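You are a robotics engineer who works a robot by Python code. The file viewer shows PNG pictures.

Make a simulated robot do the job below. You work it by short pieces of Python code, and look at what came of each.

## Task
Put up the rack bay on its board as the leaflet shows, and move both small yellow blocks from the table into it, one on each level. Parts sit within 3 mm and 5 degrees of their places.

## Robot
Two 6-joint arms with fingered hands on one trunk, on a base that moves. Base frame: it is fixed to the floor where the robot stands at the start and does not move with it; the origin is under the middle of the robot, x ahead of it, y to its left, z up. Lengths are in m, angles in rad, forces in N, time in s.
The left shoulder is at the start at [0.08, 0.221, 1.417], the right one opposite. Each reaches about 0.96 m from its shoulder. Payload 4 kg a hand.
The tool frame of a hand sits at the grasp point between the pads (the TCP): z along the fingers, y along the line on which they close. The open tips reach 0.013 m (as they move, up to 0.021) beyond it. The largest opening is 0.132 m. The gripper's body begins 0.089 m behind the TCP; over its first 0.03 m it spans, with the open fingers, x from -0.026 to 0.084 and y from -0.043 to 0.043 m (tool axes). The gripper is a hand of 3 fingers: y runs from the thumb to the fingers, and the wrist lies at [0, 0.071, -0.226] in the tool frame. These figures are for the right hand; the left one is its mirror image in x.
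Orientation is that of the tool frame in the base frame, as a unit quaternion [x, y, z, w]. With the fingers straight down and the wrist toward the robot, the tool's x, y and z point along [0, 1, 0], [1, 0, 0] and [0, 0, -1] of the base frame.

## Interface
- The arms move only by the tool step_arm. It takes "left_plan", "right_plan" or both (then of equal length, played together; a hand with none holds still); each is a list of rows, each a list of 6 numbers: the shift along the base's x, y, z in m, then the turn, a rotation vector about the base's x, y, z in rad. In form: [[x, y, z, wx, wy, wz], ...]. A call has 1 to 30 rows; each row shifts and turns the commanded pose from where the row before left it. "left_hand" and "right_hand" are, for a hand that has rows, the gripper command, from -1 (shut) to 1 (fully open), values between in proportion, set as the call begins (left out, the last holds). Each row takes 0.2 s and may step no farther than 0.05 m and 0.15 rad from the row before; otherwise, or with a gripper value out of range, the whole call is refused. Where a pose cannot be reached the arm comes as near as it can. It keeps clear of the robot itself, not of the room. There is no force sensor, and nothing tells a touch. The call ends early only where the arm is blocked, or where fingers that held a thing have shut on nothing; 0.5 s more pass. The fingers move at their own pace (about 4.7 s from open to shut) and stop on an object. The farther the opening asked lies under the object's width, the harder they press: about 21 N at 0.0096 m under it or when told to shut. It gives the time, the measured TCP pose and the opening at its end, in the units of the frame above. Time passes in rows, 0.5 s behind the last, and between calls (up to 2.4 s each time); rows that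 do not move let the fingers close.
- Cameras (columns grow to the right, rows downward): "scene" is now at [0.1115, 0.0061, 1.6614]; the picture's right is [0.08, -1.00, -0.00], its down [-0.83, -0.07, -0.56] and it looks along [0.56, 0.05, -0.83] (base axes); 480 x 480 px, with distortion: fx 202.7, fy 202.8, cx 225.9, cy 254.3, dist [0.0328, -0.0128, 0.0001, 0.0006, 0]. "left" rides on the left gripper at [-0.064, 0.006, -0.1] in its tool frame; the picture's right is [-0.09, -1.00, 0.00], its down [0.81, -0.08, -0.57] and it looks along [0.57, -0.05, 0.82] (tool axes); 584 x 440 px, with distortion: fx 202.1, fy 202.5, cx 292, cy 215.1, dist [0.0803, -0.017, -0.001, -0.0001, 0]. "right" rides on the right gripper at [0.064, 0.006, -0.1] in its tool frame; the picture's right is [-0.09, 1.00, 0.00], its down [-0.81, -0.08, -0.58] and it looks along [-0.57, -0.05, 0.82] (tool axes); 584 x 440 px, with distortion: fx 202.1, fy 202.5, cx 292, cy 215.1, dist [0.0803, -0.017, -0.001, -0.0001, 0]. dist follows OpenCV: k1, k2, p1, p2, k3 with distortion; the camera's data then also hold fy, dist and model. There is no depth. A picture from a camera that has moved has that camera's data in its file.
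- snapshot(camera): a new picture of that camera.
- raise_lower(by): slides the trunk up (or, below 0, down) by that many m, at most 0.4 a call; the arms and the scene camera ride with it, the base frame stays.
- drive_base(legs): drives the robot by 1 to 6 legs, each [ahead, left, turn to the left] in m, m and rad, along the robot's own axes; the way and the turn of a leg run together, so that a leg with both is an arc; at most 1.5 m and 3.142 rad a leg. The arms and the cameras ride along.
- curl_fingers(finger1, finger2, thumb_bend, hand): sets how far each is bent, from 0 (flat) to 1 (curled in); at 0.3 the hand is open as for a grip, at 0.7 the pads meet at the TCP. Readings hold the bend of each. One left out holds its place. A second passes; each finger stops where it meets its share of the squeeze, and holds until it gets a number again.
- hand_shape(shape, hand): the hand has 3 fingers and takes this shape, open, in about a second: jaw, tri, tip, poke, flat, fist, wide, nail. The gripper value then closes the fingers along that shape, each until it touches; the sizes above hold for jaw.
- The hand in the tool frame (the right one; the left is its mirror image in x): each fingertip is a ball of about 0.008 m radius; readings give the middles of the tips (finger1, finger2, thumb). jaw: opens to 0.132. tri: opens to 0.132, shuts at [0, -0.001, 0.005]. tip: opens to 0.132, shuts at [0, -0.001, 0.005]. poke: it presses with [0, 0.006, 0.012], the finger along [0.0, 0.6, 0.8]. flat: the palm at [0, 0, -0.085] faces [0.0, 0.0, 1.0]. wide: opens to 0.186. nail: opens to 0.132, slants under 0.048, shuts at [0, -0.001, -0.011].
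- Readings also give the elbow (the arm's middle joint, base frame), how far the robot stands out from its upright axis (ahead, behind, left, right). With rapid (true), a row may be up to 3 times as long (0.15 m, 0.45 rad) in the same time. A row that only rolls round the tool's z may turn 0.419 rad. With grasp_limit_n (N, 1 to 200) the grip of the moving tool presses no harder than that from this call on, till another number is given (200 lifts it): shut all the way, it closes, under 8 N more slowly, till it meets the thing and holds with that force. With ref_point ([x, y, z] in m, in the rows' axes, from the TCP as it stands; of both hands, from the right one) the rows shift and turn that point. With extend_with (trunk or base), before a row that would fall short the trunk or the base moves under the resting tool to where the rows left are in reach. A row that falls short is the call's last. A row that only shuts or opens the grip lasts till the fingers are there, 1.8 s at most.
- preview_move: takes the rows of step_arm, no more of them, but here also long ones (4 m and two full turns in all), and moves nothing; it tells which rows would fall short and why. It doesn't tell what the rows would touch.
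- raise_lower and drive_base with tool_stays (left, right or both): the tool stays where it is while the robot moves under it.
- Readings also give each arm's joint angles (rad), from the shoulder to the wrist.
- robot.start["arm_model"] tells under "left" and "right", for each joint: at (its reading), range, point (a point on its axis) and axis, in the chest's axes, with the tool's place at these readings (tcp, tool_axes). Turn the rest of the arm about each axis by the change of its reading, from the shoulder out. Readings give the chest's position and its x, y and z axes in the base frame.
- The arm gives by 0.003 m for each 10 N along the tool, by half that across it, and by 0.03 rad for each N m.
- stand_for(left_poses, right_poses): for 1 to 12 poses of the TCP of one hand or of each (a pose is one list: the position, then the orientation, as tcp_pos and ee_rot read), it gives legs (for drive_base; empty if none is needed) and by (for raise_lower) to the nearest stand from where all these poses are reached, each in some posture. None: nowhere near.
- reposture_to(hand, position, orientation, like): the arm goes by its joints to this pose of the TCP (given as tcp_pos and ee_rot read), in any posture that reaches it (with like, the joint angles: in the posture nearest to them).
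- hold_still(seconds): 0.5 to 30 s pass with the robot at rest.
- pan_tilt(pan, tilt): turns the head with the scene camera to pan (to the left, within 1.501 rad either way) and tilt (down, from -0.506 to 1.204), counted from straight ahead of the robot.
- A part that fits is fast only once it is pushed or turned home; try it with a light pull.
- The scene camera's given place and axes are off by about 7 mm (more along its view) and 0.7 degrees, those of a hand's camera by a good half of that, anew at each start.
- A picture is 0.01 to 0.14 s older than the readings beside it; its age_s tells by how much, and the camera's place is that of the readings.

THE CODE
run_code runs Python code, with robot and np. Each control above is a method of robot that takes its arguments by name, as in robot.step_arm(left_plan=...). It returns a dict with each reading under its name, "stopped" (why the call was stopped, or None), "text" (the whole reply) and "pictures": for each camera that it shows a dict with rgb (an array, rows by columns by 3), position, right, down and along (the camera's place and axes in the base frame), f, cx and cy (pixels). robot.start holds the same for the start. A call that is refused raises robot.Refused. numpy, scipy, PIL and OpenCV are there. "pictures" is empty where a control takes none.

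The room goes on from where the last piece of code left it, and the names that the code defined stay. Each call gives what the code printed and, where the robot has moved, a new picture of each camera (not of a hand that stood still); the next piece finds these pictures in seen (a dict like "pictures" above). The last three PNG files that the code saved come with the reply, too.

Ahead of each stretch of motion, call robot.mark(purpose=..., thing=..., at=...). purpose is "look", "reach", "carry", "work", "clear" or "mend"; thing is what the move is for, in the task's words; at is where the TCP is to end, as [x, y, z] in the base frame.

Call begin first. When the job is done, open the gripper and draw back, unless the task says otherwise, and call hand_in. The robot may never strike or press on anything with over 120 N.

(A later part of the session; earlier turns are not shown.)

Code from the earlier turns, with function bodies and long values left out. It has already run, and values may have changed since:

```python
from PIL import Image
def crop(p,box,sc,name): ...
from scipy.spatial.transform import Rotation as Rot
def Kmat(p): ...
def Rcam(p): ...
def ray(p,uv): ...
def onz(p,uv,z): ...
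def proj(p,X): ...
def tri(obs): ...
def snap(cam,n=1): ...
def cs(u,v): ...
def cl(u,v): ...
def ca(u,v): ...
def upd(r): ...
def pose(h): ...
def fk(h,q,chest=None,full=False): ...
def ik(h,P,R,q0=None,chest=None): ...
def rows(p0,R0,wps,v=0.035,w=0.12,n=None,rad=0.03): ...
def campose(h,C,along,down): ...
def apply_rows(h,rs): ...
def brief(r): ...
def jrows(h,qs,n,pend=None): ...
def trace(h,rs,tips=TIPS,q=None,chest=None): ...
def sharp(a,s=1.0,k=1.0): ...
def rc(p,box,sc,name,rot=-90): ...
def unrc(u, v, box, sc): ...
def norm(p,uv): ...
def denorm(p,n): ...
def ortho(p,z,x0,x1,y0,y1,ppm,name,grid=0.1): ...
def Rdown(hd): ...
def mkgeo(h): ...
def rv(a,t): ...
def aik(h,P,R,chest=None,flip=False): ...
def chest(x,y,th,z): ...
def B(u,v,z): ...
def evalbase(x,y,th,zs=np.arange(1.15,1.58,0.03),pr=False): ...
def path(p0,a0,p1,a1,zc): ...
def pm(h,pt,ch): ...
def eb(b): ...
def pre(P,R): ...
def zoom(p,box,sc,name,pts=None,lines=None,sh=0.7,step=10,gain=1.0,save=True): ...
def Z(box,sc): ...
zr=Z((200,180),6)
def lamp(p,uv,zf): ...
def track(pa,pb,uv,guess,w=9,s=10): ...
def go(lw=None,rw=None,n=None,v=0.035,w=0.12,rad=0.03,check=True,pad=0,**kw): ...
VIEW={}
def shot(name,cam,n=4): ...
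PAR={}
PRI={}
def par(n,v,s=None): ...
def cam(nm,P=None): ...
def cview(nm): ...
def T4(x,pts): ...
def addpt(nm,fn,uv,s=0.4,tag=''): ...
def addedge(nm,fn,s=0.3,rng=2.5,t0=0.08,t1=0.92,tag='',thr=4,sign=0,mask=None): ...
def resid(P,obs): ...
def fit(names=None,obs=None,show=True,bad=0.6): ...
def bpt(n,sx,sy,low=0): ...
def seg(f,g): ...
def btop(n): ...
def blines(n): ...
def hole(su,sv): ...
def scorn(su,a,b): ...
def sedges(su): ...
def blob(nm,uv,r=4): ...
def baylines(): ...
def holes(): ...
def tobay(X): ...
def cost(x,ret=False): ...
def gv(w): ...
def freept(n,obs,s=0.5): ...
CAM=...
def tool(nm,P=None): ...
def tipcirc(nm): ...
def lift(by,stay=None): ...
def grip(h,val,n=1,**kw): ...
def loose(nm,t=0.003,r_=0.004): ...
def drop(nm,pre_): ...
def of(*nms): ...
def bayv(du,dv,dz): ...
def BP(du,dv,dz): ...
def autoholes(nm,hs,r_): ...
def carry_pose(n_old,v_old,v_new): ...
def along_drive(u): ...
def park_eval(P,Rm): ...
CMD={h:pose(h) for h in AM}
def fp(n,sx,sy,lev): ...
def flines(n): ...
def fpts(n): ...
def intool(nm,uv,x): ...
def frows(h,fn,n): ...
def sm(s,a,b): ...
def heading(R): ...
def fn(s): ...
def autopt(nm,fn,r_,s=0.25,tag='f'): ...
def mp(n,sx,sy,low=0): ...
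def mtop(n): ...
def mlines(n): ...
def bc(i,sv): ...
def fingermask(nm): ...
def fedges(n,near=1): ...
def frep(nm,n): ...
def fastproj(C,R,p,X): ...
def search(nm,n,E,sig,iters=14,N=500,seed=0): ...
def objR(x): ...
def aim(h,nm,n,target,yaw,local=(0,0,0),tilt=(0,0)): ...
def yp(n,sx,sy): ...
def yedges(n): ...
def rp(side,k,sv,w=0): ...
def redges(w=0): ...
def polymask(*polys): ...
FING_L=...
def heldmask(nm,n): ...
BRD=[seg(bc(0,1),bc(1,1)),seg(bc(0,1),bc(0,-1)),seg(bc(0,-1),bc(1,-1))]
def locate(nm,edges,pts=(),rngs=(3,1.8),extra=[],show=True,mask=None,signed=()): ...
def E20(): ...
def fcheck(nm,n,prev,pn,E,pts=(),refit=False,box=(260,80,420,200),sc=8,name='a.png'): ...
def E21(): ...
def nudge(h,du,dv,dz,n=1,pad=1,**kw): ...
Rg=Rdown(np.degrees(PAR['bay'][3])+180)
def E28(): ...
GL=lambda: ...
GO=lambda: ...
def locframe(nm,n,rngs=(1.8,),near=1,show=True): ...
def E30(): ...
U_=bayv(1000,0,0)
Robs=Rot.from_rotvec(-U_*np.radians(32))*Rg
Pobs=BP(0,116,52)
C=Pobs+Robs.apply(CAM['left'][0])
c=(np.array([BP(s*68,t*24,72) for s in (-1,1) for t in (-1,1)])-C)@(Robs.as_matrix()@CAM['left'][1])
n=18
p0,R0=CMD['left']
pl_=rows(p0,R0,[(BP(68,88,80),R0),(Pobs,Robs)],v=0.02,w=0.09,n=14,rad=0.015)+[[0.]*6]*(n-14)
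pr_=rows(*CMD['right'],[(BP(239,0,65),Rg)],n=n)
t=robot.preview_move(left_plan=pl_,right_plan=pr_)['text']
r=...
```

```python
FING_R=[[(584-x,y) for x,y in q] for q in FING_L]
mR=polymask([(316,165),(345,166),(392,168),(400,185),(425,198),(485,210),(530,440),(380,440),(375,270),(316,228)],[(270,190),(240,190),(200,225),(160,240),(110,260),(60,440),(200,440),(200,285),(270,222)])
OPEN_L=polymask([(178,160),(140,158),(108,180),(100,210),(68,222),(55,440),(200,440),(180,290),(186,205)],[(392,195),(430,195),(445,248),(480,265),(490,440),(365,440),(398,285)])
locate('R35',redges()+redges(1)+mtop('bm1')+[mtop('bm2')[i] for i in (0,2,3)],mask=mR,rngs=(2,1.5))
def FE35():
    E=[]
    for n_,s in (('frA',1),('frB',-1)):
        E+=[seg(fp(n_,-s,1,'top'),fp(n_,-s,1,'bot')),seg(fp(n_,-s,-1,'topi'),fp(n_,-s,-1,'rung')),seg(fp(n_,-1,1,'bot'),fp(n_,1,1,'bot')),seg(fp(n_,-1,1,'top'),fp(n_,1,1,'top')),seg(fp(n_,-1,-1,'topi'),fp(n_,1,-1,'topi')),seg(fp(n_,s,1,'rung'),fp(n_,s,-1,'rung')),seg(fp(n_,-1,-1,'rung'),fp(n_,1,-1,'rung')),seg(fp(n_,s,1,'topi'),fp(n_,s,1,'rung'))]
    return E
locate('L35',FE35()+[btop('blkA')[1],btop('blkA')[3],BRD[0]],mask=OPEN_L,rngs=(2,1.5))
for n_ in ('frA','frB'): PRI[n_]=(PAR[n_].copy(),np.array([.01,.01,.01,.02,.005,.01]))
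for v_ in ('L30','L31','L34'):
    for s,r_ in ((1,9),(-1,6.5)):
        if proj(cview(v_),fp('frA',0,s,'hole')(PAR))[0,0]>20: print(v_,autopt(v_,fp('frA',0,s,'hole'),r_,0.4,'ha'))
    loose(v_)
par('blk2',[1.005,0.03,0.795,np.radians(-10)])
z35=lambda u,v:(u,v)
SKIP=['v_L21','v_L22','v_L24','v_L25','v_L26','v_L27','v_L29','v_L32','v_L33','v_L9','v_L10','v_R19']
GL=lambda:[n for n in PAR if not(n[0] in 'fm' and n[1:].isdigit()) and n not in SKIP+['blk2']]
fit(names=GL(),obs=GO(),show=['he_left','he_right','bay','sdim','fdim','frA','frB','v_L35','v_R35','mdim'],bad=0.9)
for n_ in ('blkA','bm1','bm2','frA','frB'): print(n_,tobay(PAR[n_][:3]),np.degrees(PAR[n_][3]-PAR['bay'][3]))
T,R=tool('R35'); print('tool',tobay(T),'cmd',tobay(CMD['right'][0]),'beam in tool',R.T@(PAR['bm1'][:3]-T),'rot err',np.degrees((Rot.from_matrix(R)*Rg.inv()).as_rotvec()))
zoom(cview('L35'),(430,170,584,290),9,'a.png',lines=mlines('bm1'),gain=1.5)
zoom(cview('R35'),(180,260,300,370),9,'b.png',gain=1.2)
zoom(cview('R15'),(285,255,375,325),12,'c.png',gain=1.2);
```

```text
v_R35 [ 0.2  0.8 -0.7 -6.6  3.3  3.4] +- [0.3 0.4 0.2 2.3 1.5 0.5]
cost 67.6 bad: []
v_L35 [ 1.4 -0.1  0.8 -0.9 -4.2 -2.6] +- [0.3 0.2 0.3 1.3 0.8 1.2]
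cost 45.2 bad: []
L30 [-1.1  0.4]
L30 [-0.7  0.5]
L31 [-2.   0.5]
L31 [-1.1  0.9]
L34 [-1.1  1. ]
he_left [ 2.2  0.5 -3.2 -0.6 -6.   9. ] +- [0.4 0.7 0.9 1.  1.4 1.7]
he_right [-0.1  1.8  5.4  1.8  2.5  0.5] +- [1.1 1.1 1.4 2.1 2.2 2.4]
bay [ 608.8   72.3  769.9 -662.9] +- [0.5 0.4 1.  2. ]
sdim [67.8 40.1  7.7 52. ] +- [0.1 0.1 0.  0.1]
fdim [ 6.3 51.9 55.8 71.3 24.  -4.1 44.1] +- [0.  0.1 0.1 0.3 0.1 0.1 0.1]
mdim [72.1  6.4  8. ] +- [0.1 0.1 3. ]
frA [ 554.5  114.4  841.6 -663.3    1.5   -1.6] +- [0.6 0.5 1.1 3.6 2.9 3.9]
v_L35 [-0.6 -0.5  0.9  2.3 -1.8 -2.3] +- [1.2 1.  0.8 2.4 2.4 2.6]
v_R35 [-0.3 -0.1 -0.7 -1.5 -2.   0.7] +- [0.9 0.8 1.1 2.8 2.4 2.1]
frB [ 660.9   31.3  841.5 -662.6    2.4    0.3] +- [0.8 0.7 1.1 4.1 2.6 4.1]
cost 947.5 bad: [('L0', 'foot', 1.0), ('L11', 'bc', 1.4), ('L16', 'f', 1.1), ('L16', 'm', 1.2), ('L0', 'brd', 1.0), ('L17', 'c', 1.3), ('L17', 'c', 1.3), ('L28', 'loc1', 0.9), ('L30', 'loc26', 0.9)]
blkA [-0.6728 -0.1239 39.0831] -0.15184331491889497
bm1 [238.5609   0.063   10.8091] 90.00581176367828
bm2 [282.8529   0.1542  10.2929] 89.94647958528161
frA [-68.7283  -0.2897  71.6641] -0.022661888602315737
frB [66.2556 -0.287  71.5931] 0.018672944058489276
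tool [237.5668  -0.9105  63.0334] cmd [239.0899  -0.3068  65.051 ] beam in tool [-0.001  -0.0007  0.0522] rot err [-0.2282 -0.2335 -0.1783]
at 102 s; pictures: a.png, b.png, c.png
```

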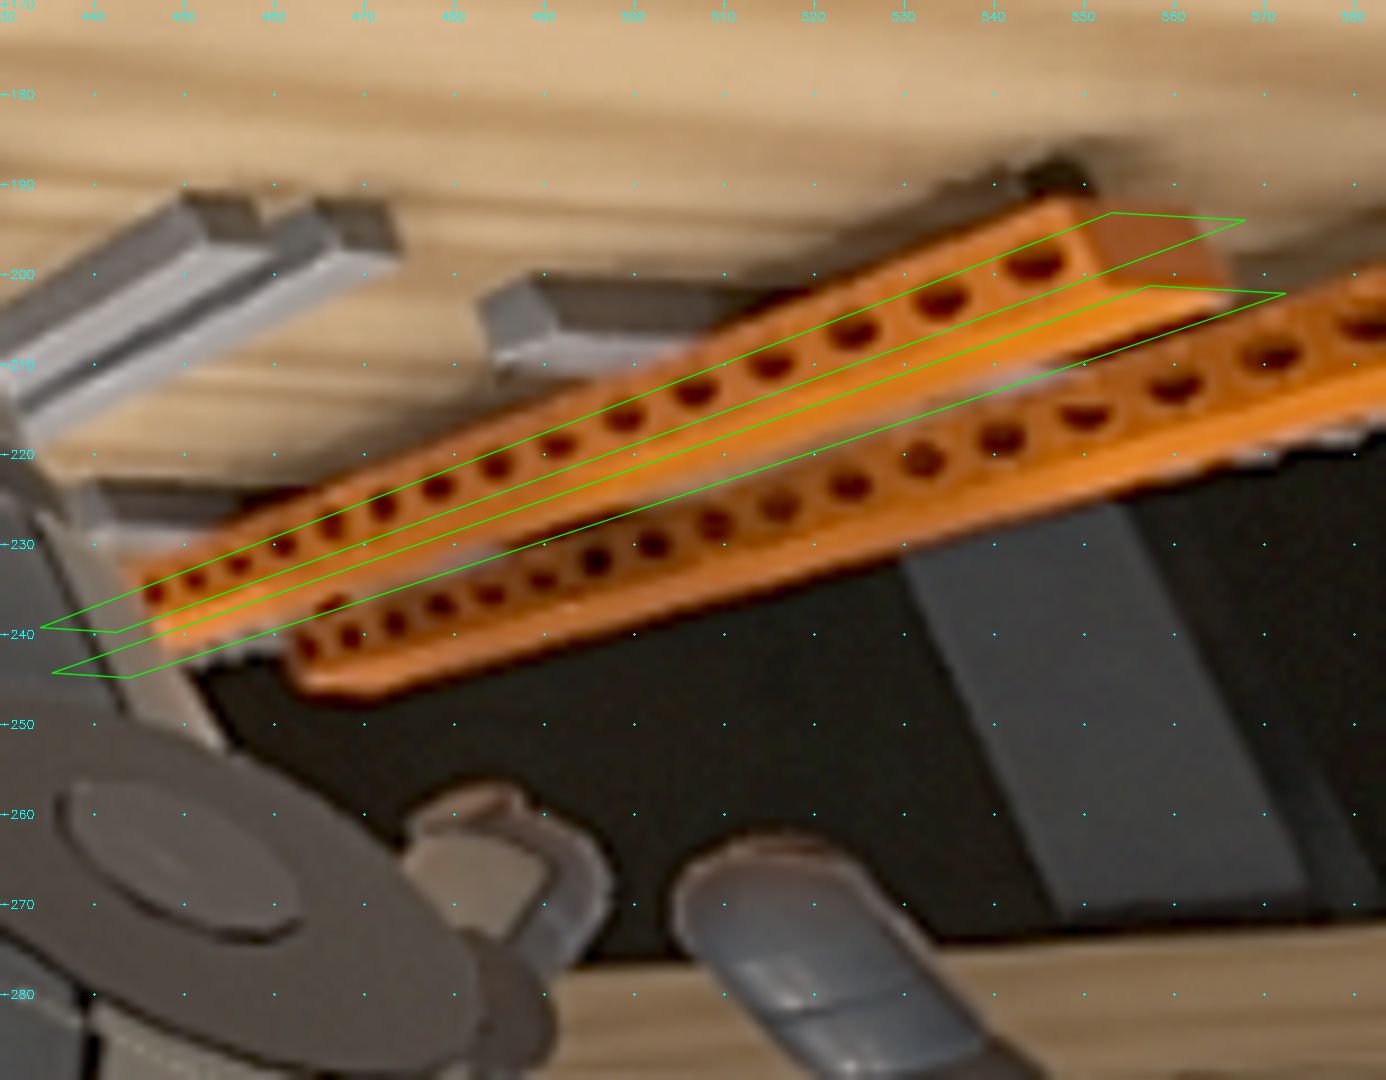

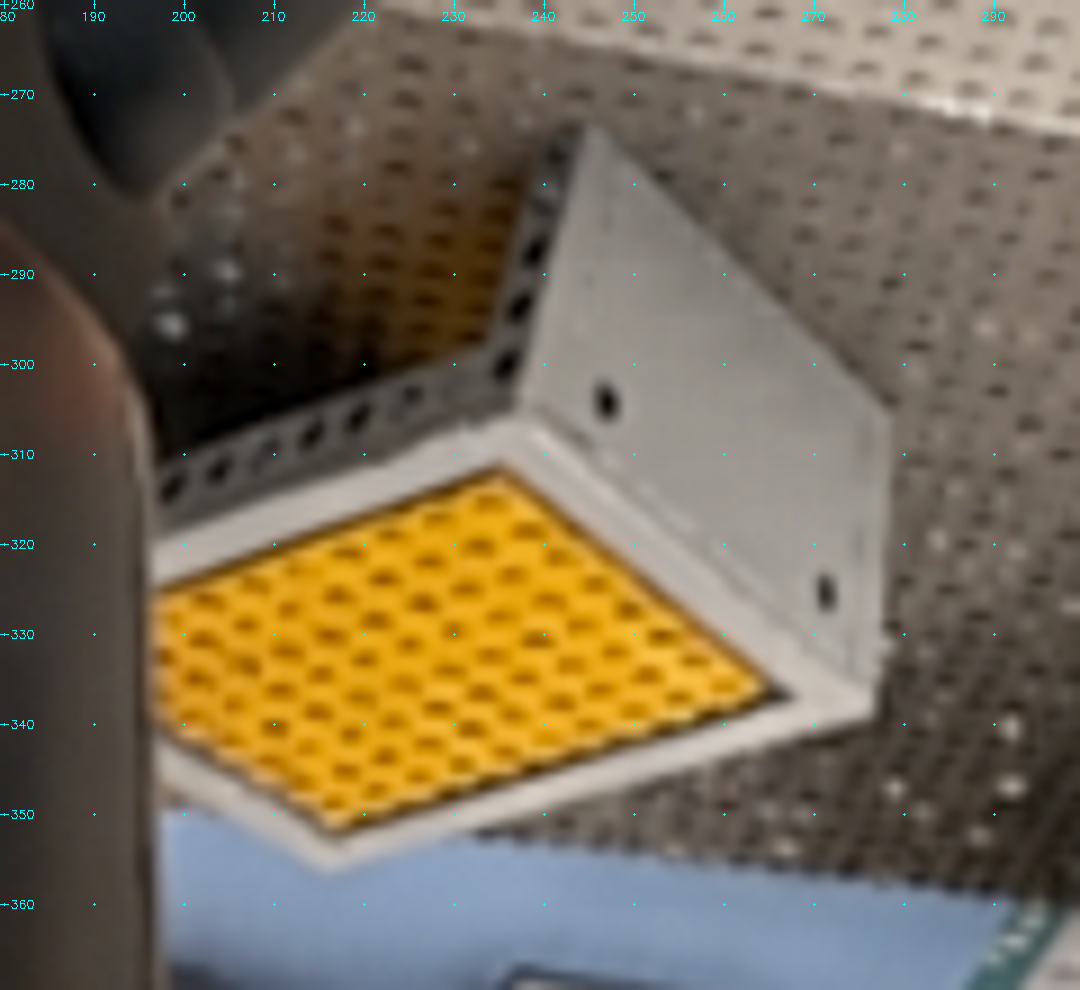

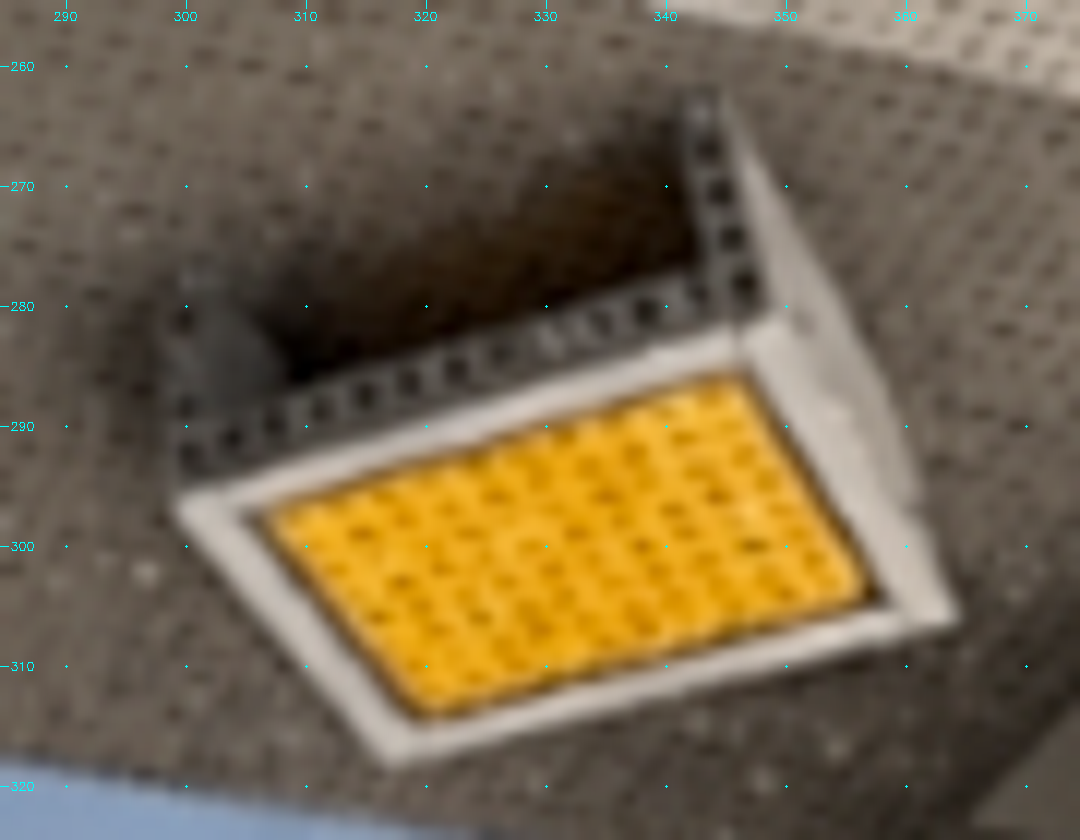

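```python
for n_,s in (('frA',-1),('frB',1)): PAR[n_]=np.r_[BP(s*68,0,71.7),PAR['bay'][3],0,0]; PRI[n_]=(PAR[n_].copy(),np.array([.0002,.0002,.0005,.002,.002,.004]))
za=Z((430,170),9)
for k,uv in [((1,-1,0),(1232,298)),((1,1,0),(1106,290)),((1,1,1),(1064,199)),((1,-1,1),(1188,208))]: addpt('L35',mp('bm1',*k),za(*uv),0.6,'m')
addpt('L35',rp(1,2,1,1),za(402,257),0.6,'m'); addpt('L35',rp(-1,2,1,1),za(208,244),0.6,'m')
zb=Z((180,260),9); zc_=Z((285,255),12)
for k,uv in [((-1,-1),(527,413)),((-1,1),(878,713)),((1,1),(328,874)),((-1,-1,1),(590,122)),((-1,1,1),(893,412))]: addpt('R35',bpt('blk2',*k),zb(*uv),0.8,'b2')
for k,uv in [((-1,-1),(775,318)),((-1,1),(963,620)),((1,1),(388,770)),((1,-1),(170,503))]: addpt('R15',bpt('blk2',*k),zc_(*uv),0.8,'b2')
for k,uv in [((-1,-1),(440,937)),((-1,1),(594,1011)),((1,1),(442,1089)),((1,-1),(288,1033))]: addpt('R2',bpt('blk2',*k),zr(*uv),0.8,'b2')
GL=lambda:[n for n in PAR if not(n[0] in 'fm' and n[1:].isdigit()) and n not in SKIP]
PAR['mdim'][2]=0.0096; PRI['mdim']=(PAR['mdim'].copy(),PRI['mdim'][1])
fit(names=GL(),obs=GO(),show=['he_left','he_right','bay','sdim','fdim','frA','frB','v_L35','v_R35','mdim','blk2'],bad=0.9)
for n_ in ('blkA','bm1','bm2','frA','frB'): print(n_,tobay(PAR[n_][:3]),np.degrees(PAR[n_][3]-PAR['bay'][3]))
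T,R=tool('R35'); print('tool',tobay(T),'cmd',tobay(CMD['right'][0]),'beam in tool',R.T@(PAR['bm1'][:3]-T))
m=tobay(PAR['bm1'][:3])
r=go(rw=[(BP(m[0]+0.8,0,35),Rg),(BP(m[0]+0.8,0,m[2]+1.5),Rg)],v=0.014,rad=0.004)
nm='R36'; shot(nm,'right',6); loose(nm); PAR['v_'+nm]=PAR['v_R35'].copy()
locate(nm,redges()+redges(1)+mtop('bm1')+[mtop('bm2')[i] for i in (0,2,3)],mask=mR,rngs=(5,3,1.5))
T,R=tool(nm); print('tool',tobay(T),'cmd',tobay(CMD['right'][0]),'beam in tool',R.T@(PAR['bm1'][:3]-T),'rot err',np.degrees((Rot.from_matrix(R)*Rg.inv()).as_rotvec()))
zoom(cview(nm),(100,0,500,300),3.4,'a.png',step=20,lines=mlines('bm1')+mlines('bm2')+[e(PAR) for e in redges()+redges(1)]+tipcirc(nm),gain=1.3)
shot('L36','left',6); cam('L36'); PAR['v_L36']=PAR['v_L35'].copy(); zoom(cview('L36'),(430,170,584,290),9,'b.png',gain=1.5);
```

```text
he_left [ 2.1  0.2 -2.9 -0.6 -6.3  9.7] +- [0.4 0.4 0.5 1.  1.2 1.2]
he_right [-0.1  1.4  5.5  1.9  2.   0.9] +- [0.9 0.9 1.1 2.  2.  2.1]
bay [ 608.9   72.1  769.4 -664. ] +- [0.3 0.2 0.4 1.4]
sdim [67.8 40.1  7.7 52. ] +- [0.1 0.1 0.  0.1]
fdim [ 6.3 51.9 56.  72.  24.  -4.  44.2] +- [0.  0.1 0.1 0.2 0.1 0.1 0.1]
mdim [72.1  6.4  9.6] +- [0.1 0.1 0.5]
frA [ 555.2  114.1  841.6 -662.7    0.3   -0.3] +- [0.2 0.2 0.4 1.6 1.7 2.7]
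v_L35 [ 1.3  0.2  1.5  1.6 -2.3 -0.6] +- [0.6 0.6 0.6 1.8 1.6 1.6]
v_R35 [-0.2 -0.2 -0.8 -1.6 -1.5  0.6] +- [0.8 0.8 1.  2.7 2.1 1.9]
frB [ 662.4   30.6  841.8 -662.9    2.    -1.2] +- [0.2 0.2 0.3 1.7 1.6 2.7]
blk2 [1013.1   27.7  794.7 -260.6] +- [1.4 1.3 1.1 7.5]
cost 975.0 bad: [('L0', 'foot', 1.1), ('L11', 'bc', 1.4), ('L16', 'f', 1.1), ('L16', 'm', 1.2), ('L0', 'brd', 1.0), ('L17', 'c', 0.9), ('L17', 'c', 1.3), ('L17', 'c', 1.4), ('L28', 'loc1', 0.9), ('L30', 'loc26', 0.9), ('R2', 'b2', 0.9)]
blkA [-0.6822 -0.1219 39.1869] -0.1468319296899479
bm1 [238.6042   0.0845  10.8861] 90.02674013847103
bm2 [282.9424   0.1868  10.3049] 89.94791217307653
frA [-68.1091   0.0071  72.2168] 0.07210230836510616
frB [67.7776  0.287  72.3911] 0.06260097717272121
tool [237.5687  -0.5148  63.455 ] cmd [238.9542   0.0777  65.5991] beam in tool [-0.0007 -0.0008  0.0526]
t 103.4 stopped: None
left [0.6809, 0.1649, 0.8233] [-0.421, 0.864, -0.123, -0.246] w 0.1303 q [0.34, 0.157, 0.0, 1.108, 0.841, -1.529, 1.967]
right [0.797, -0.0746, 0.7814] [-0.437, 0.9, -0.003, 0.001] w 0.0272 q [-0.599, 0.239, 0.0, 0.976, -0.747, -1.244, -1.396]
chest [0.32, -0.1477, 1.5171] base [0.3157, -0.1493, 0.224]
v_R36 [ 0.5 -0.8 -0.8 -0.1 -0.9 -2.4] +- [0.1 0.1 0.1 1.3 0.8 0.4]
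cost 51.2 bad: []
tool [240.6311  -0.083   10.5378] cmd [239.4042   0.      12.3861] beam in tool [-0.0002  0.002  -0.0004] rot err [-0.1609 -0.1885 -0.2066]
at 103 s; pictures: scene, right, a.png, b.png
```

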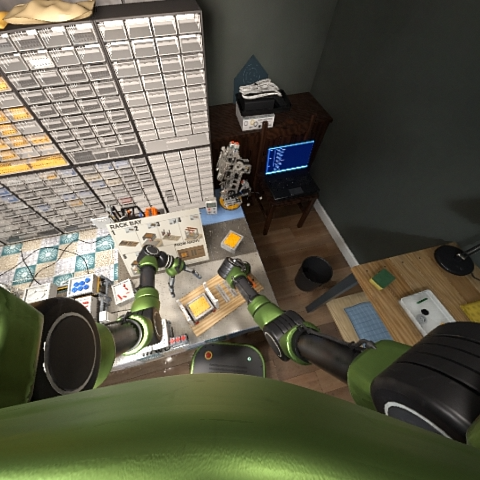

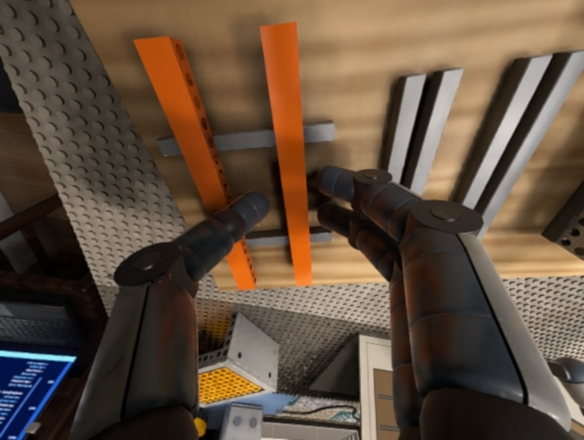

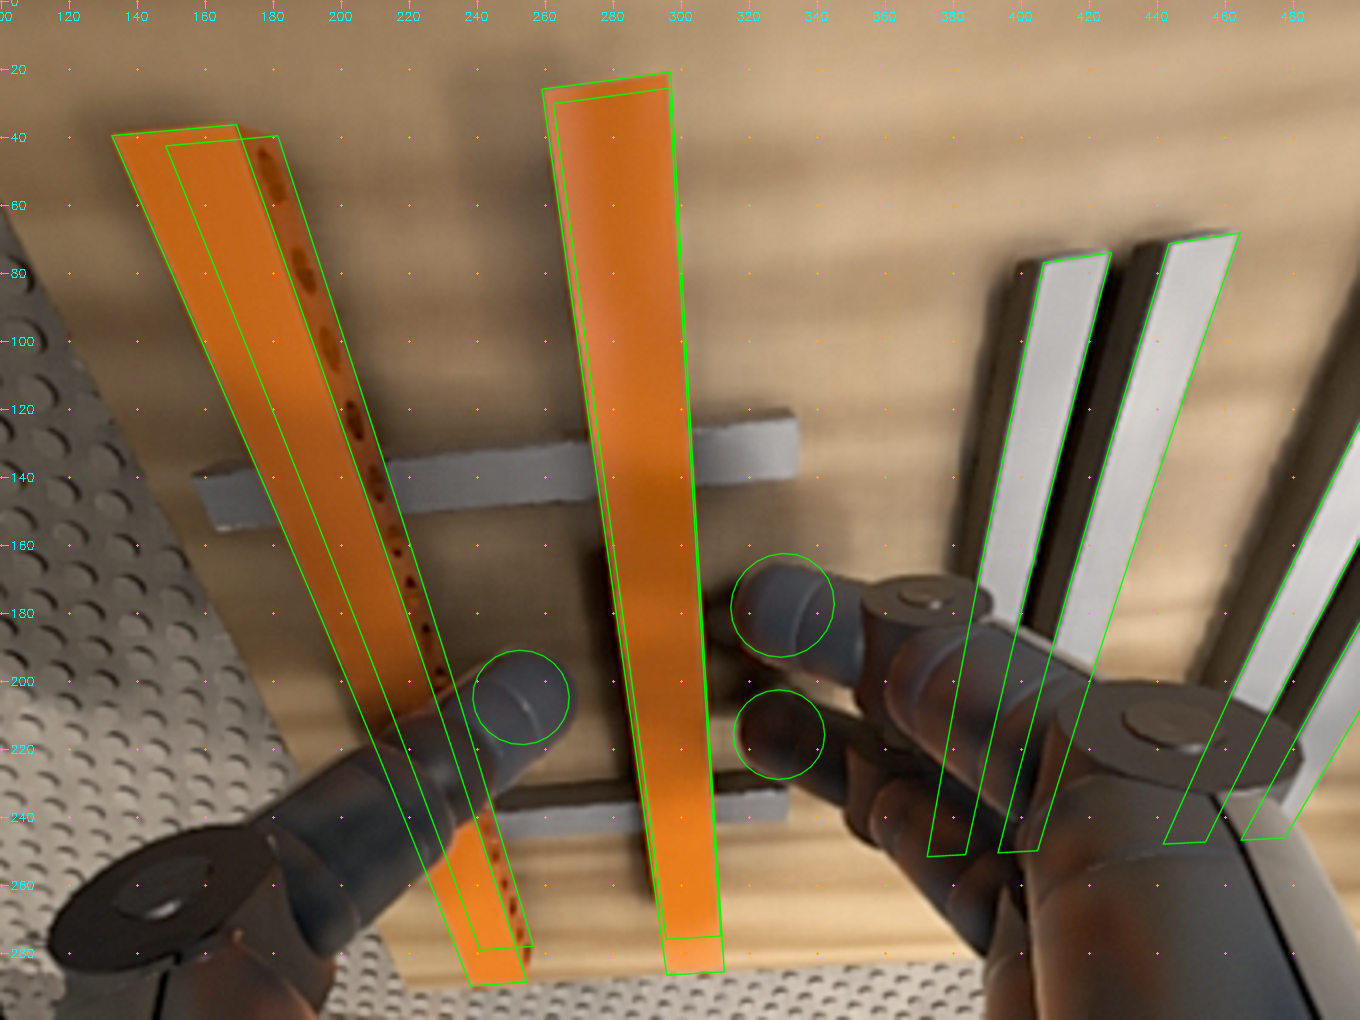

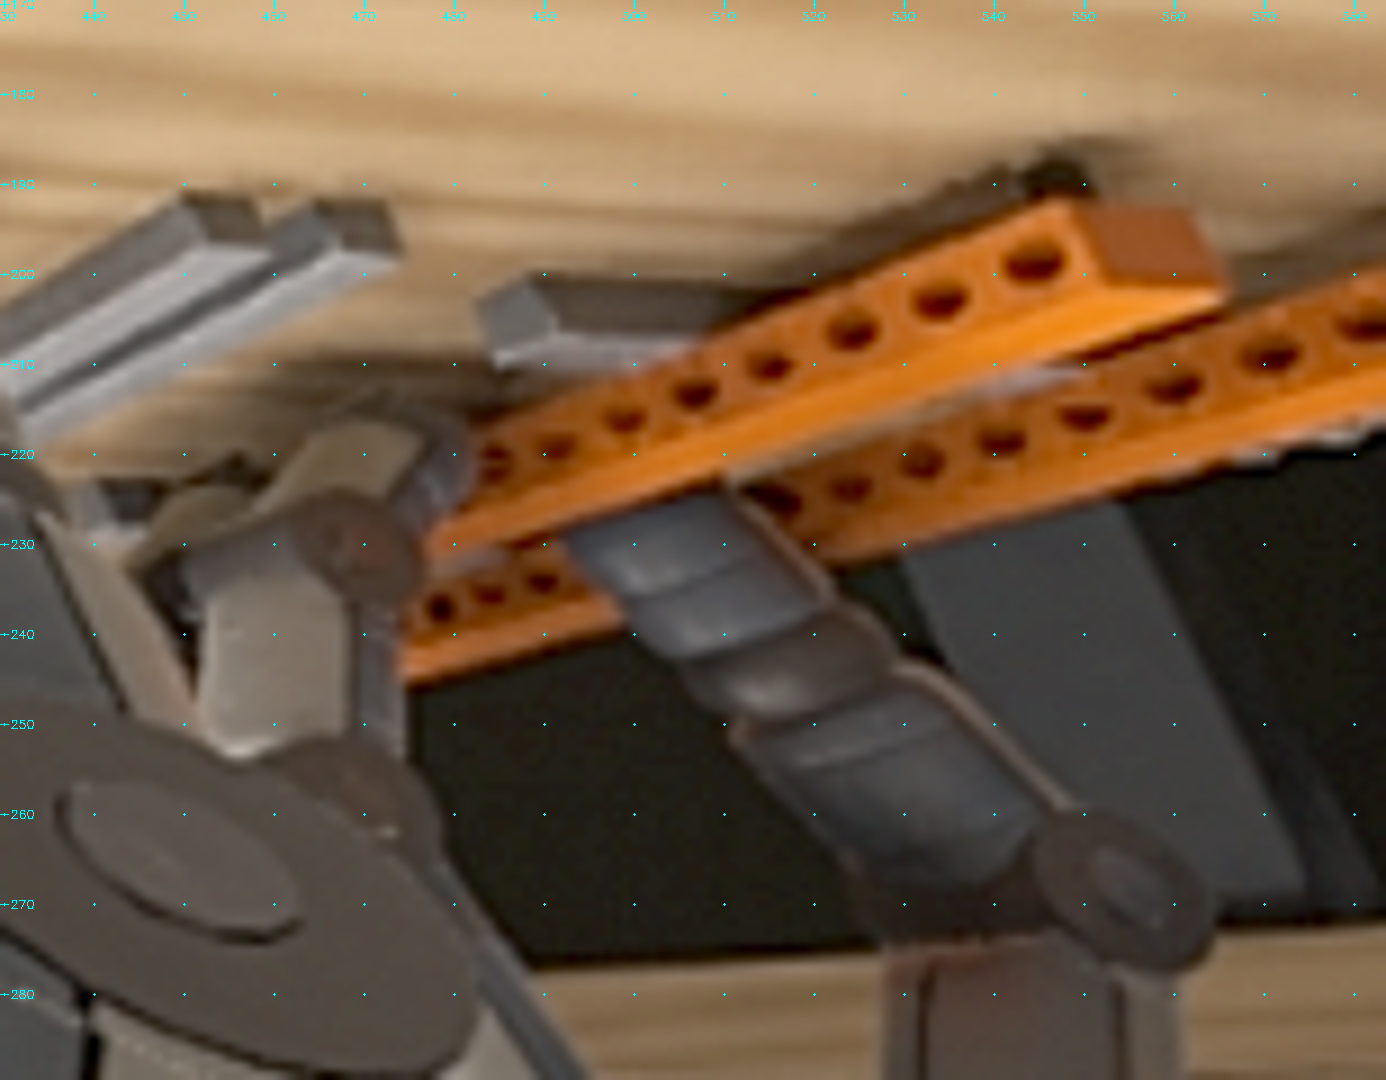

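```python
r=nudge('right',-1.8,0,-0.4,n=1,pad=5,right_hand=-1); print(r['right_fingertips'])
def medges(n): 
    T_=mtop(n); return [(T_[0],.15,.85),(T_[2],.15,.85),(T_[1],.02,.2),(T_[1],.2,.36),(T_[1],.68,.98),(T_[3],.02,.32),(T_[3],.64,.8),(T_[3],.8,.98)]
MS=[.0015,.0015,.001,.015,.03,.01]
def locbeam(nm,n,rng_=1.8,sig=MS,obs_extra=()):
    sc_=search(nm,n,medges(n),sig); drop(nm,'fr')
    for i,(e,a,b_) in enumerate(medges(n)): addedge(nm,e,tag='fr%d'%i,rng=rng_,t0=a,t1=b_)
    PRI[n]=(PAR[n].copy(),np.array([.01]*3+[.1,.03,.05])); fit(names=[n],obs=[o for o in of(nm) if o[5].startswith('fr')]); return sc_
def mpin(n,s,d=0): return lambda P:T4(P[n],[[s*0.068,0,-P['mdim'][2]-d]])[0]
def mrep(nm,n):
    T,R=tool(nm); print(n,'rel bay',tobay(PAR[n][:3]),'yaw %.2f'%np.degrees(PAR[n][3]-PAR['bay'][3]),'roll,pitch',np.degrees(PAR[n][4:]),'in tool',R.T@(PAR[n][:3]-T)*1000)
    print('pin roots',tobay([mpin(n,s)(PAR) for s in (-1,1)]),'tool',tobay(T),'cmd',tobay(CMD['right'][0]))
nm='R37'; shot(nm,'right',6); loose(nm); PAR['v_'+nm]=PAR['v_R36'].copy()
locate(nm,redges()+redges(1)+[mtop('bm2')[i] for i in (0,2,3)],mask=mR,rngs=(4,2))
par('m37',np.r_[PAR['bm1'],0,0]); locbeam(nm,'m37'); mrep(nm,'m37')
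Rb=Rdown(np.degrees(PAR['bay'][3])+270)
if 0.006<r['right_gripper_width']<0.014:
    robot.mark(purpose='carry',thing='orange beam (first)',at=BP(0,-24,81).tolist())
    p0,R0=CMD['right']
    r=go(rw=[(p0+[0,0,0.032],R0),(BP(185,-12,156),Rdown(np.degrees(PAR['bay'][3])+215)),(BP(0,-24,156),Rb),(BP(0,-24,104),Rb)],v=0.028,w=0.12,rad=0.016); print(r['right_fingertips'])
    nm='R38'; shot(nm,'right',8); loose(nm); par('m38',carry_pose('m37','R37',nm)); shot('L38','left',8); cam('L38'); PAR['v_L38']=PAR['v_L35'].copy()
    zoom(cview(nm),(60,0,520,360),3.2,'a.png',step=20,lines=mlines('m38')+flines('frA')+flines('frB')+blines('blkA'),pts=fpts('frA')[:2]+fpts('frB')[:2],gain=1.3)
    zoom(cview('L38'),(195,235,375,335),8,'b.png',gain=1.5,pts=[mpin('m38',s)(PAR) for s in (-1,1)]+fpts('frA')[:2]+fpts('frB')[:2])
```

```text
t 104.9 stopped: None
left [0.681, 0.1649, 0.8234] [-0.421, 0.864, -0.123, -0.246] w 0.1303 q [0.34, 0.157, 0.0, 1.108, 0.841, -1.529, 1.967]
right [0.7966, -0.0756, 0.7804] [-0.437, 0.9, -0.003, 0.001] w 0.0109 q [-0.602, 0.239, 0.0, 0.972, -0.747, -1.246, -1.391]
chest [0.3199, -0.1477, 1.5171] base [0.3157, -0.1493, 0.224]
[[0.0119, 0.0114, 0.0049], [-0.0125, 0.0123, 0.0048], [0.0, -0.0121, 0.0023]]
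v_R37 [ 1.1 -0.5 -1.7 -0.3  1.2 -1.5] +- [0.1 0.2 0.1 1.4 1.  0.4]
cost 37.3 bad: []
m37 [796.4 -74.7 780.7 908.5 -25.9 -11.5] +- [ 0.1  0.1  0.3  0.9 25.5  4.8]
cost 10.2 bad: []
m37 rel bay [238.1114  -0.0647  11.2666] yaw 90.10 roll,pitch [-1.4853 -0.6618] in tool [ 0.0794  0.5802 -1.5346]
pin roots [[238.4837 -67.9488   0.8871]
 [238.2362  68.0419   2.4577]] tool [238.6974   0.0099   9.734 ] cmd [237.6042   0.      11.9861]
t 109.0 stopped: None
left [0.6809, 0.1649, 0.8235] [-0.421, 0.864, -0.123, -0.246] w 0.1303 q [0.34, 0.159, 0.0, 1.107, 0.841, -1.527, 1.967]
right [0.5913, 0.0526, 0.8723] [0.946, -0.325, -0.001, 0.001] w 0.011 q [-1.058, -0.051, 0.0, 1.602, -0.297, -0.909, -2.669]
chest [0.3198, -0.1479, 1.5185] base [0.3157, -0.1493, 0.224]
[[0.0119, 0.0114, 0.0049], [-0.0121, 0.0106, 0.0049], [0.0004, -0.0125, 0.0034]]
at 109 s; pictures: scene, right, a.png, b.png
```

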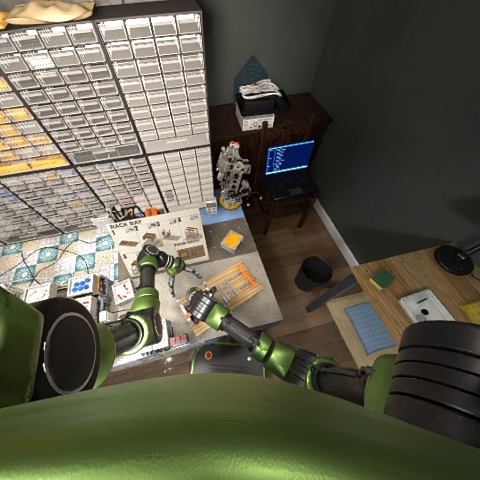

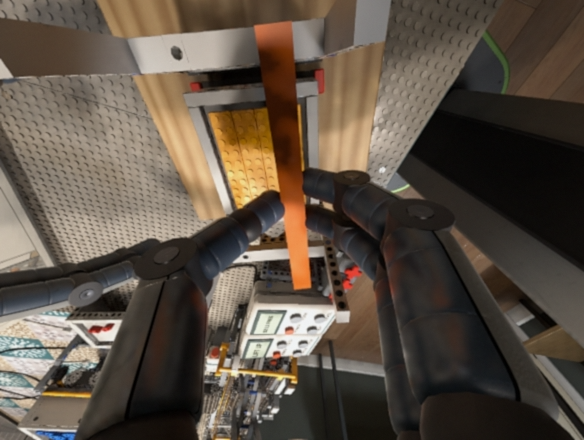

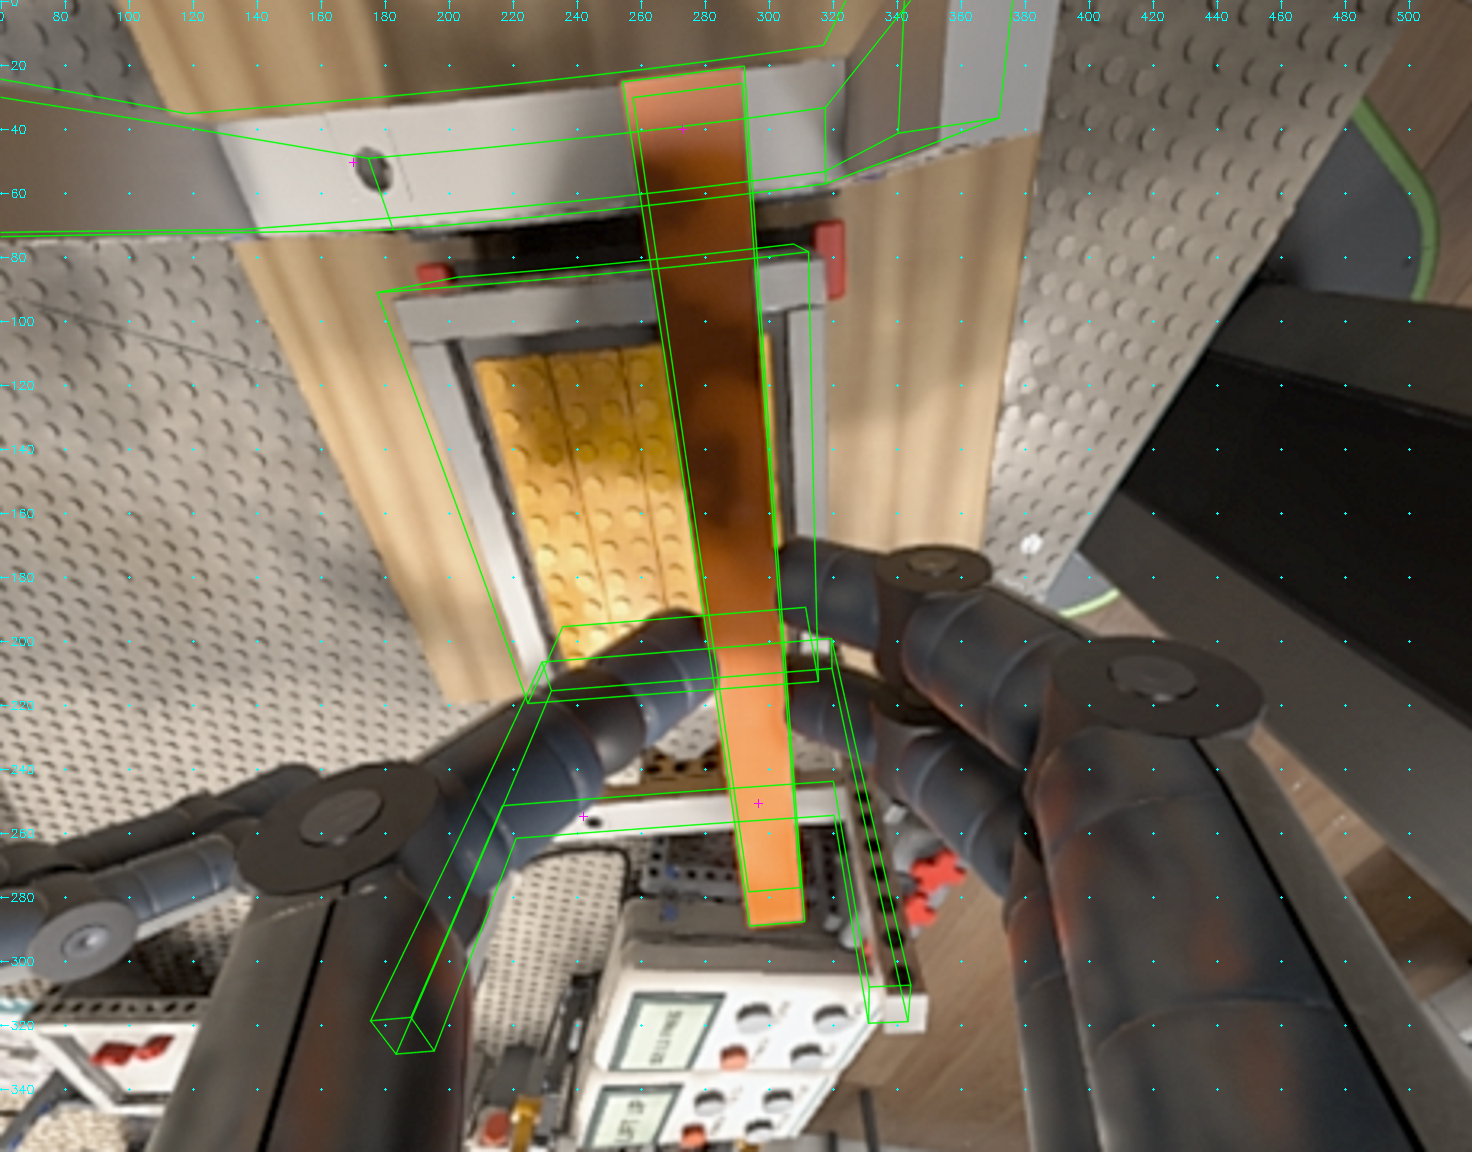

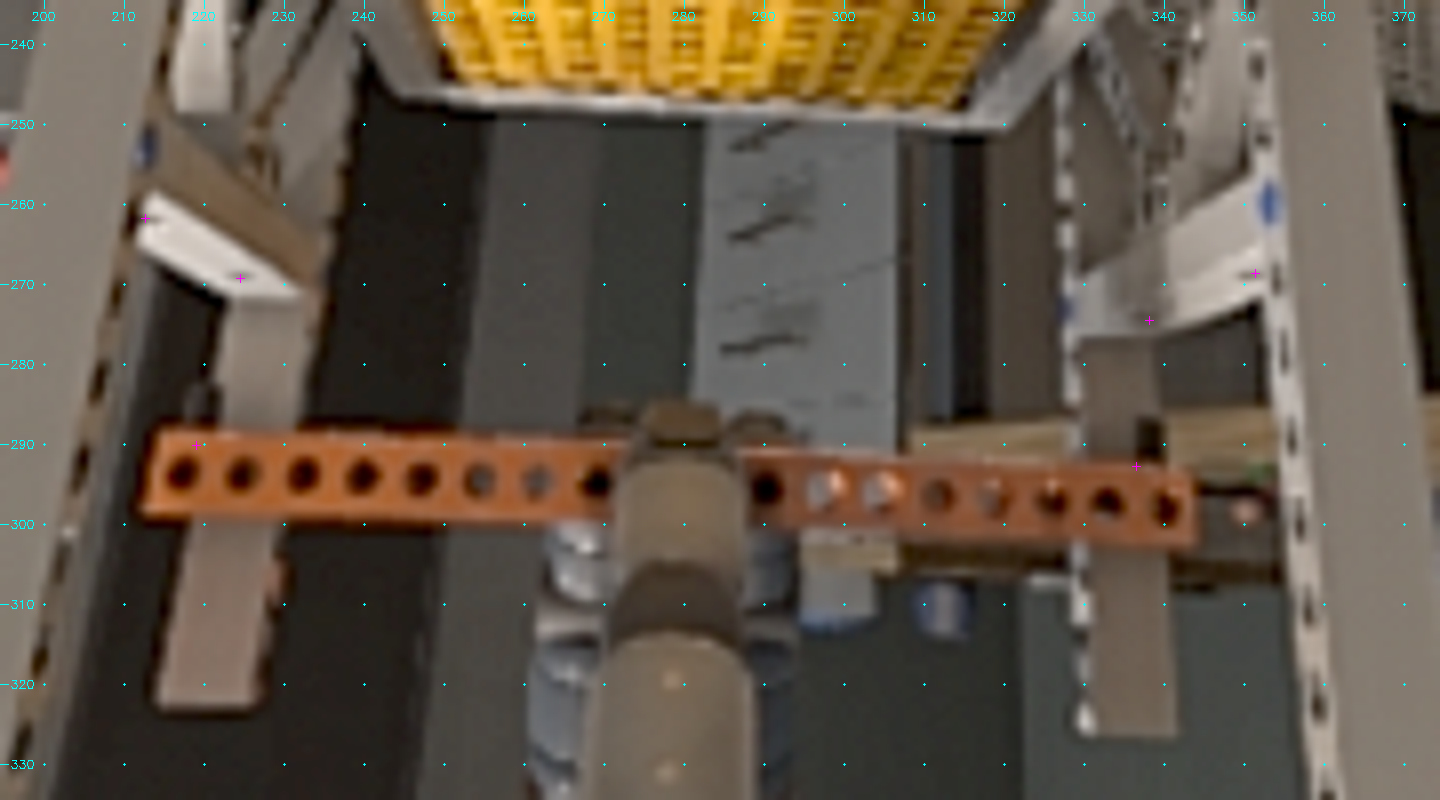

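```python
import inspect
print({k:np.round(v,4) for k,v in PAR.items() if not k.startswith('v_')})
print(PAR['v_R38'],PAR.get('v_L38'),PAR['v_L35'])
Image.fromarray(VIEW['R38']['rgb']).resize((1168,880),Image.BICUBIC).save('a.png')
Image.fromarray(VIEW['L38']['rgb']).resize((1168,880),Image.BICUBIC).save('b.png')
```

```text
(p, box, sc, name, pts=None, lines=None, sh=0.7, step=10, gain=1.0, save=True)
{'he_left': array([ 0.0021,  0.0002, -0.0029, -0.0006, -0.0063,  0.0097]), 'he_right': array([-0.0001,  0.0014,  0.0055,  0.0019,  0.002 ,  0.0009]), 'blk1': array([0.6323, 0.3212, 0.7952, 0.8768]), 'bdim': array([0.0518, 0.0437, 0.0465]), 'bay': array([ 0.6089,  0.0721,  0.7694, -0.664 ]), 'sdim': array([0.0678, 0.0401, 0.0077, 0.052 ]), 'p1': array([0.8843, 0.1402, 0.7766]), 'p2': array([0.9142, 0.1583, 0.8366]), 'p3': array([0.8108, 0.2595, 0.7779]), 'p4': array([0.7788, 0.2993, 0.7742]), 'p5': array([0.7436, 0.3973, 0.8066]), 'p6': array([0.7751, 0.4247, 0.8732]), 'p7': array([0.7505, 0.5242, 0.9196]), 'p8': array([0.8834, 0.1174, 0.7475]), 'blk1h': array([ 0.6071,  0.0732,  0.8302, -0.6687,  0.0051, -0.0104]), 'blk1g': array([ 0.6089,  0.0728,  0.8085, -0.6696, -0.003 ,  0.    ]), 'blkA': array([ 0.6083,  0.0724,  0.8086, -0.6665]), 'fdim': array([ 0.0063,  0.0519,  0.056 ,  0.072 ,  0.024 , -0.004 ,  0.0442]), 'fr1': array([ 0.7112, -0.008 ,  0.8416, -0.6661]), 'fr2': array([ 0.7476, -0.0365,  0.8416, -0.6664]), 'mdim': array([0.0721, 0.0064, 0.0096]), 'bm1': array([ 0.7968, -0.0749,  0.7803,  0.9073]), 'bm2': array([ 0.8318, -0.1021,  0.7797,  0.9059]), 'brd': array([-0.0817,  0.3177,  0.0989, -0.0098]), 'f18': array([ 0.7135, -0.009 ,  0.8412, -0.663 , -0.0049,  0.0265]), 'f19': array([ 0.7035, -0.0016,  0.9009, -0.6661, -0.0007, -0.0428]), 'f20': array([ 0.5556,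  0.1179,  0.8606, -0.6654, -0.0079, -0.0035]), 'ydim': array([ 0.0398,  0.0318, -0.0005]), 'rdim': array([ 0.1301,  0.0033,  0.0111,  0.0518, -0.0002,  0.1763]), 'f21': array([ 0.5556,  0.1129,  0.8536, -0.6663, -0.0063,  0.0032]), 'f22': array([ 0.5564,  0.1142,  0.8512, -0.659 , -0.0009,  0.0006]), 'f23': array([ 0.5548,  0.1147,  0.8468, -0.6655,  0.0003, -0.0115]), 'f24': array([ 0.5556,  0.1142,  0.8413, -0.6668, -0.0065, -0.0039]), 'f25': array([ 0.5557,  0.1141,  0.8412, -0.6646, -0.0084, -0.0018]), 'f26': array([ 0.5556,  0.1142,  0.8413, -0.6659, -0.0071, -0.0024]), 'f27': array([ 0.5557,  0.1141,  0.8413, -0.6651, -0.0073, -0.0031]), 'frA': array([ 0.5552,  0.1141,  0.8416, -0.6627,  0.0003, -0.0003]), 'f28': array([ 0.7464, -0.0349,  0.8419, -0.6639, -0.0002, -0.0099]), 'f29': array([ 0.7466, -0.0359,  0.8426, -0.659 , -0.0033, -0.0213]), 'f30': array([ 0.6687,  0.0249,  0.8678, -0.6675, -0.0064, -0.0199]), 'f31': array([ 0.6621,  0.0302,  0.8517, -0.6677,  0.0016, -0.0033]), 'f32': array([ 0.6628,  0.0301,  0.8452, -0.6673,  0.0036,  0.004 ]), 'f33': array([ 0.6632,  0.03  ,  0.8421, -0.6688, -0.0017,  0.0112]), 'f34': array([ 0.6626,  0.0301,  0.8422, -0.6691,  0.0028,  0.0039]), 'frB': array([ 0.6624,  0.0306,  0.8418, -0.6629,  0.002 , -0.0012]), 'blk2': array([ 1.0131,  0.0277,  0.7947, -0.2606]), 'm37': array([ 0.7964, -0.0747,  0.7807,  0.9085, -0.0259, -0.0115]), 'm38': array([ 0.5904,  0.0528,  0.8728,  2.4834, -0.0213, -0.0157])}
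[0. 0. 0. 0. 0. 0.] [ 0.0013  0.0002  0.0015  0.0016 -0.0023 -0.0006] [ 0.0013  0.0002  0.0015  0.0016 -0.0023 -0.0006]
at 109 s; pictures: a.png, b.png
```

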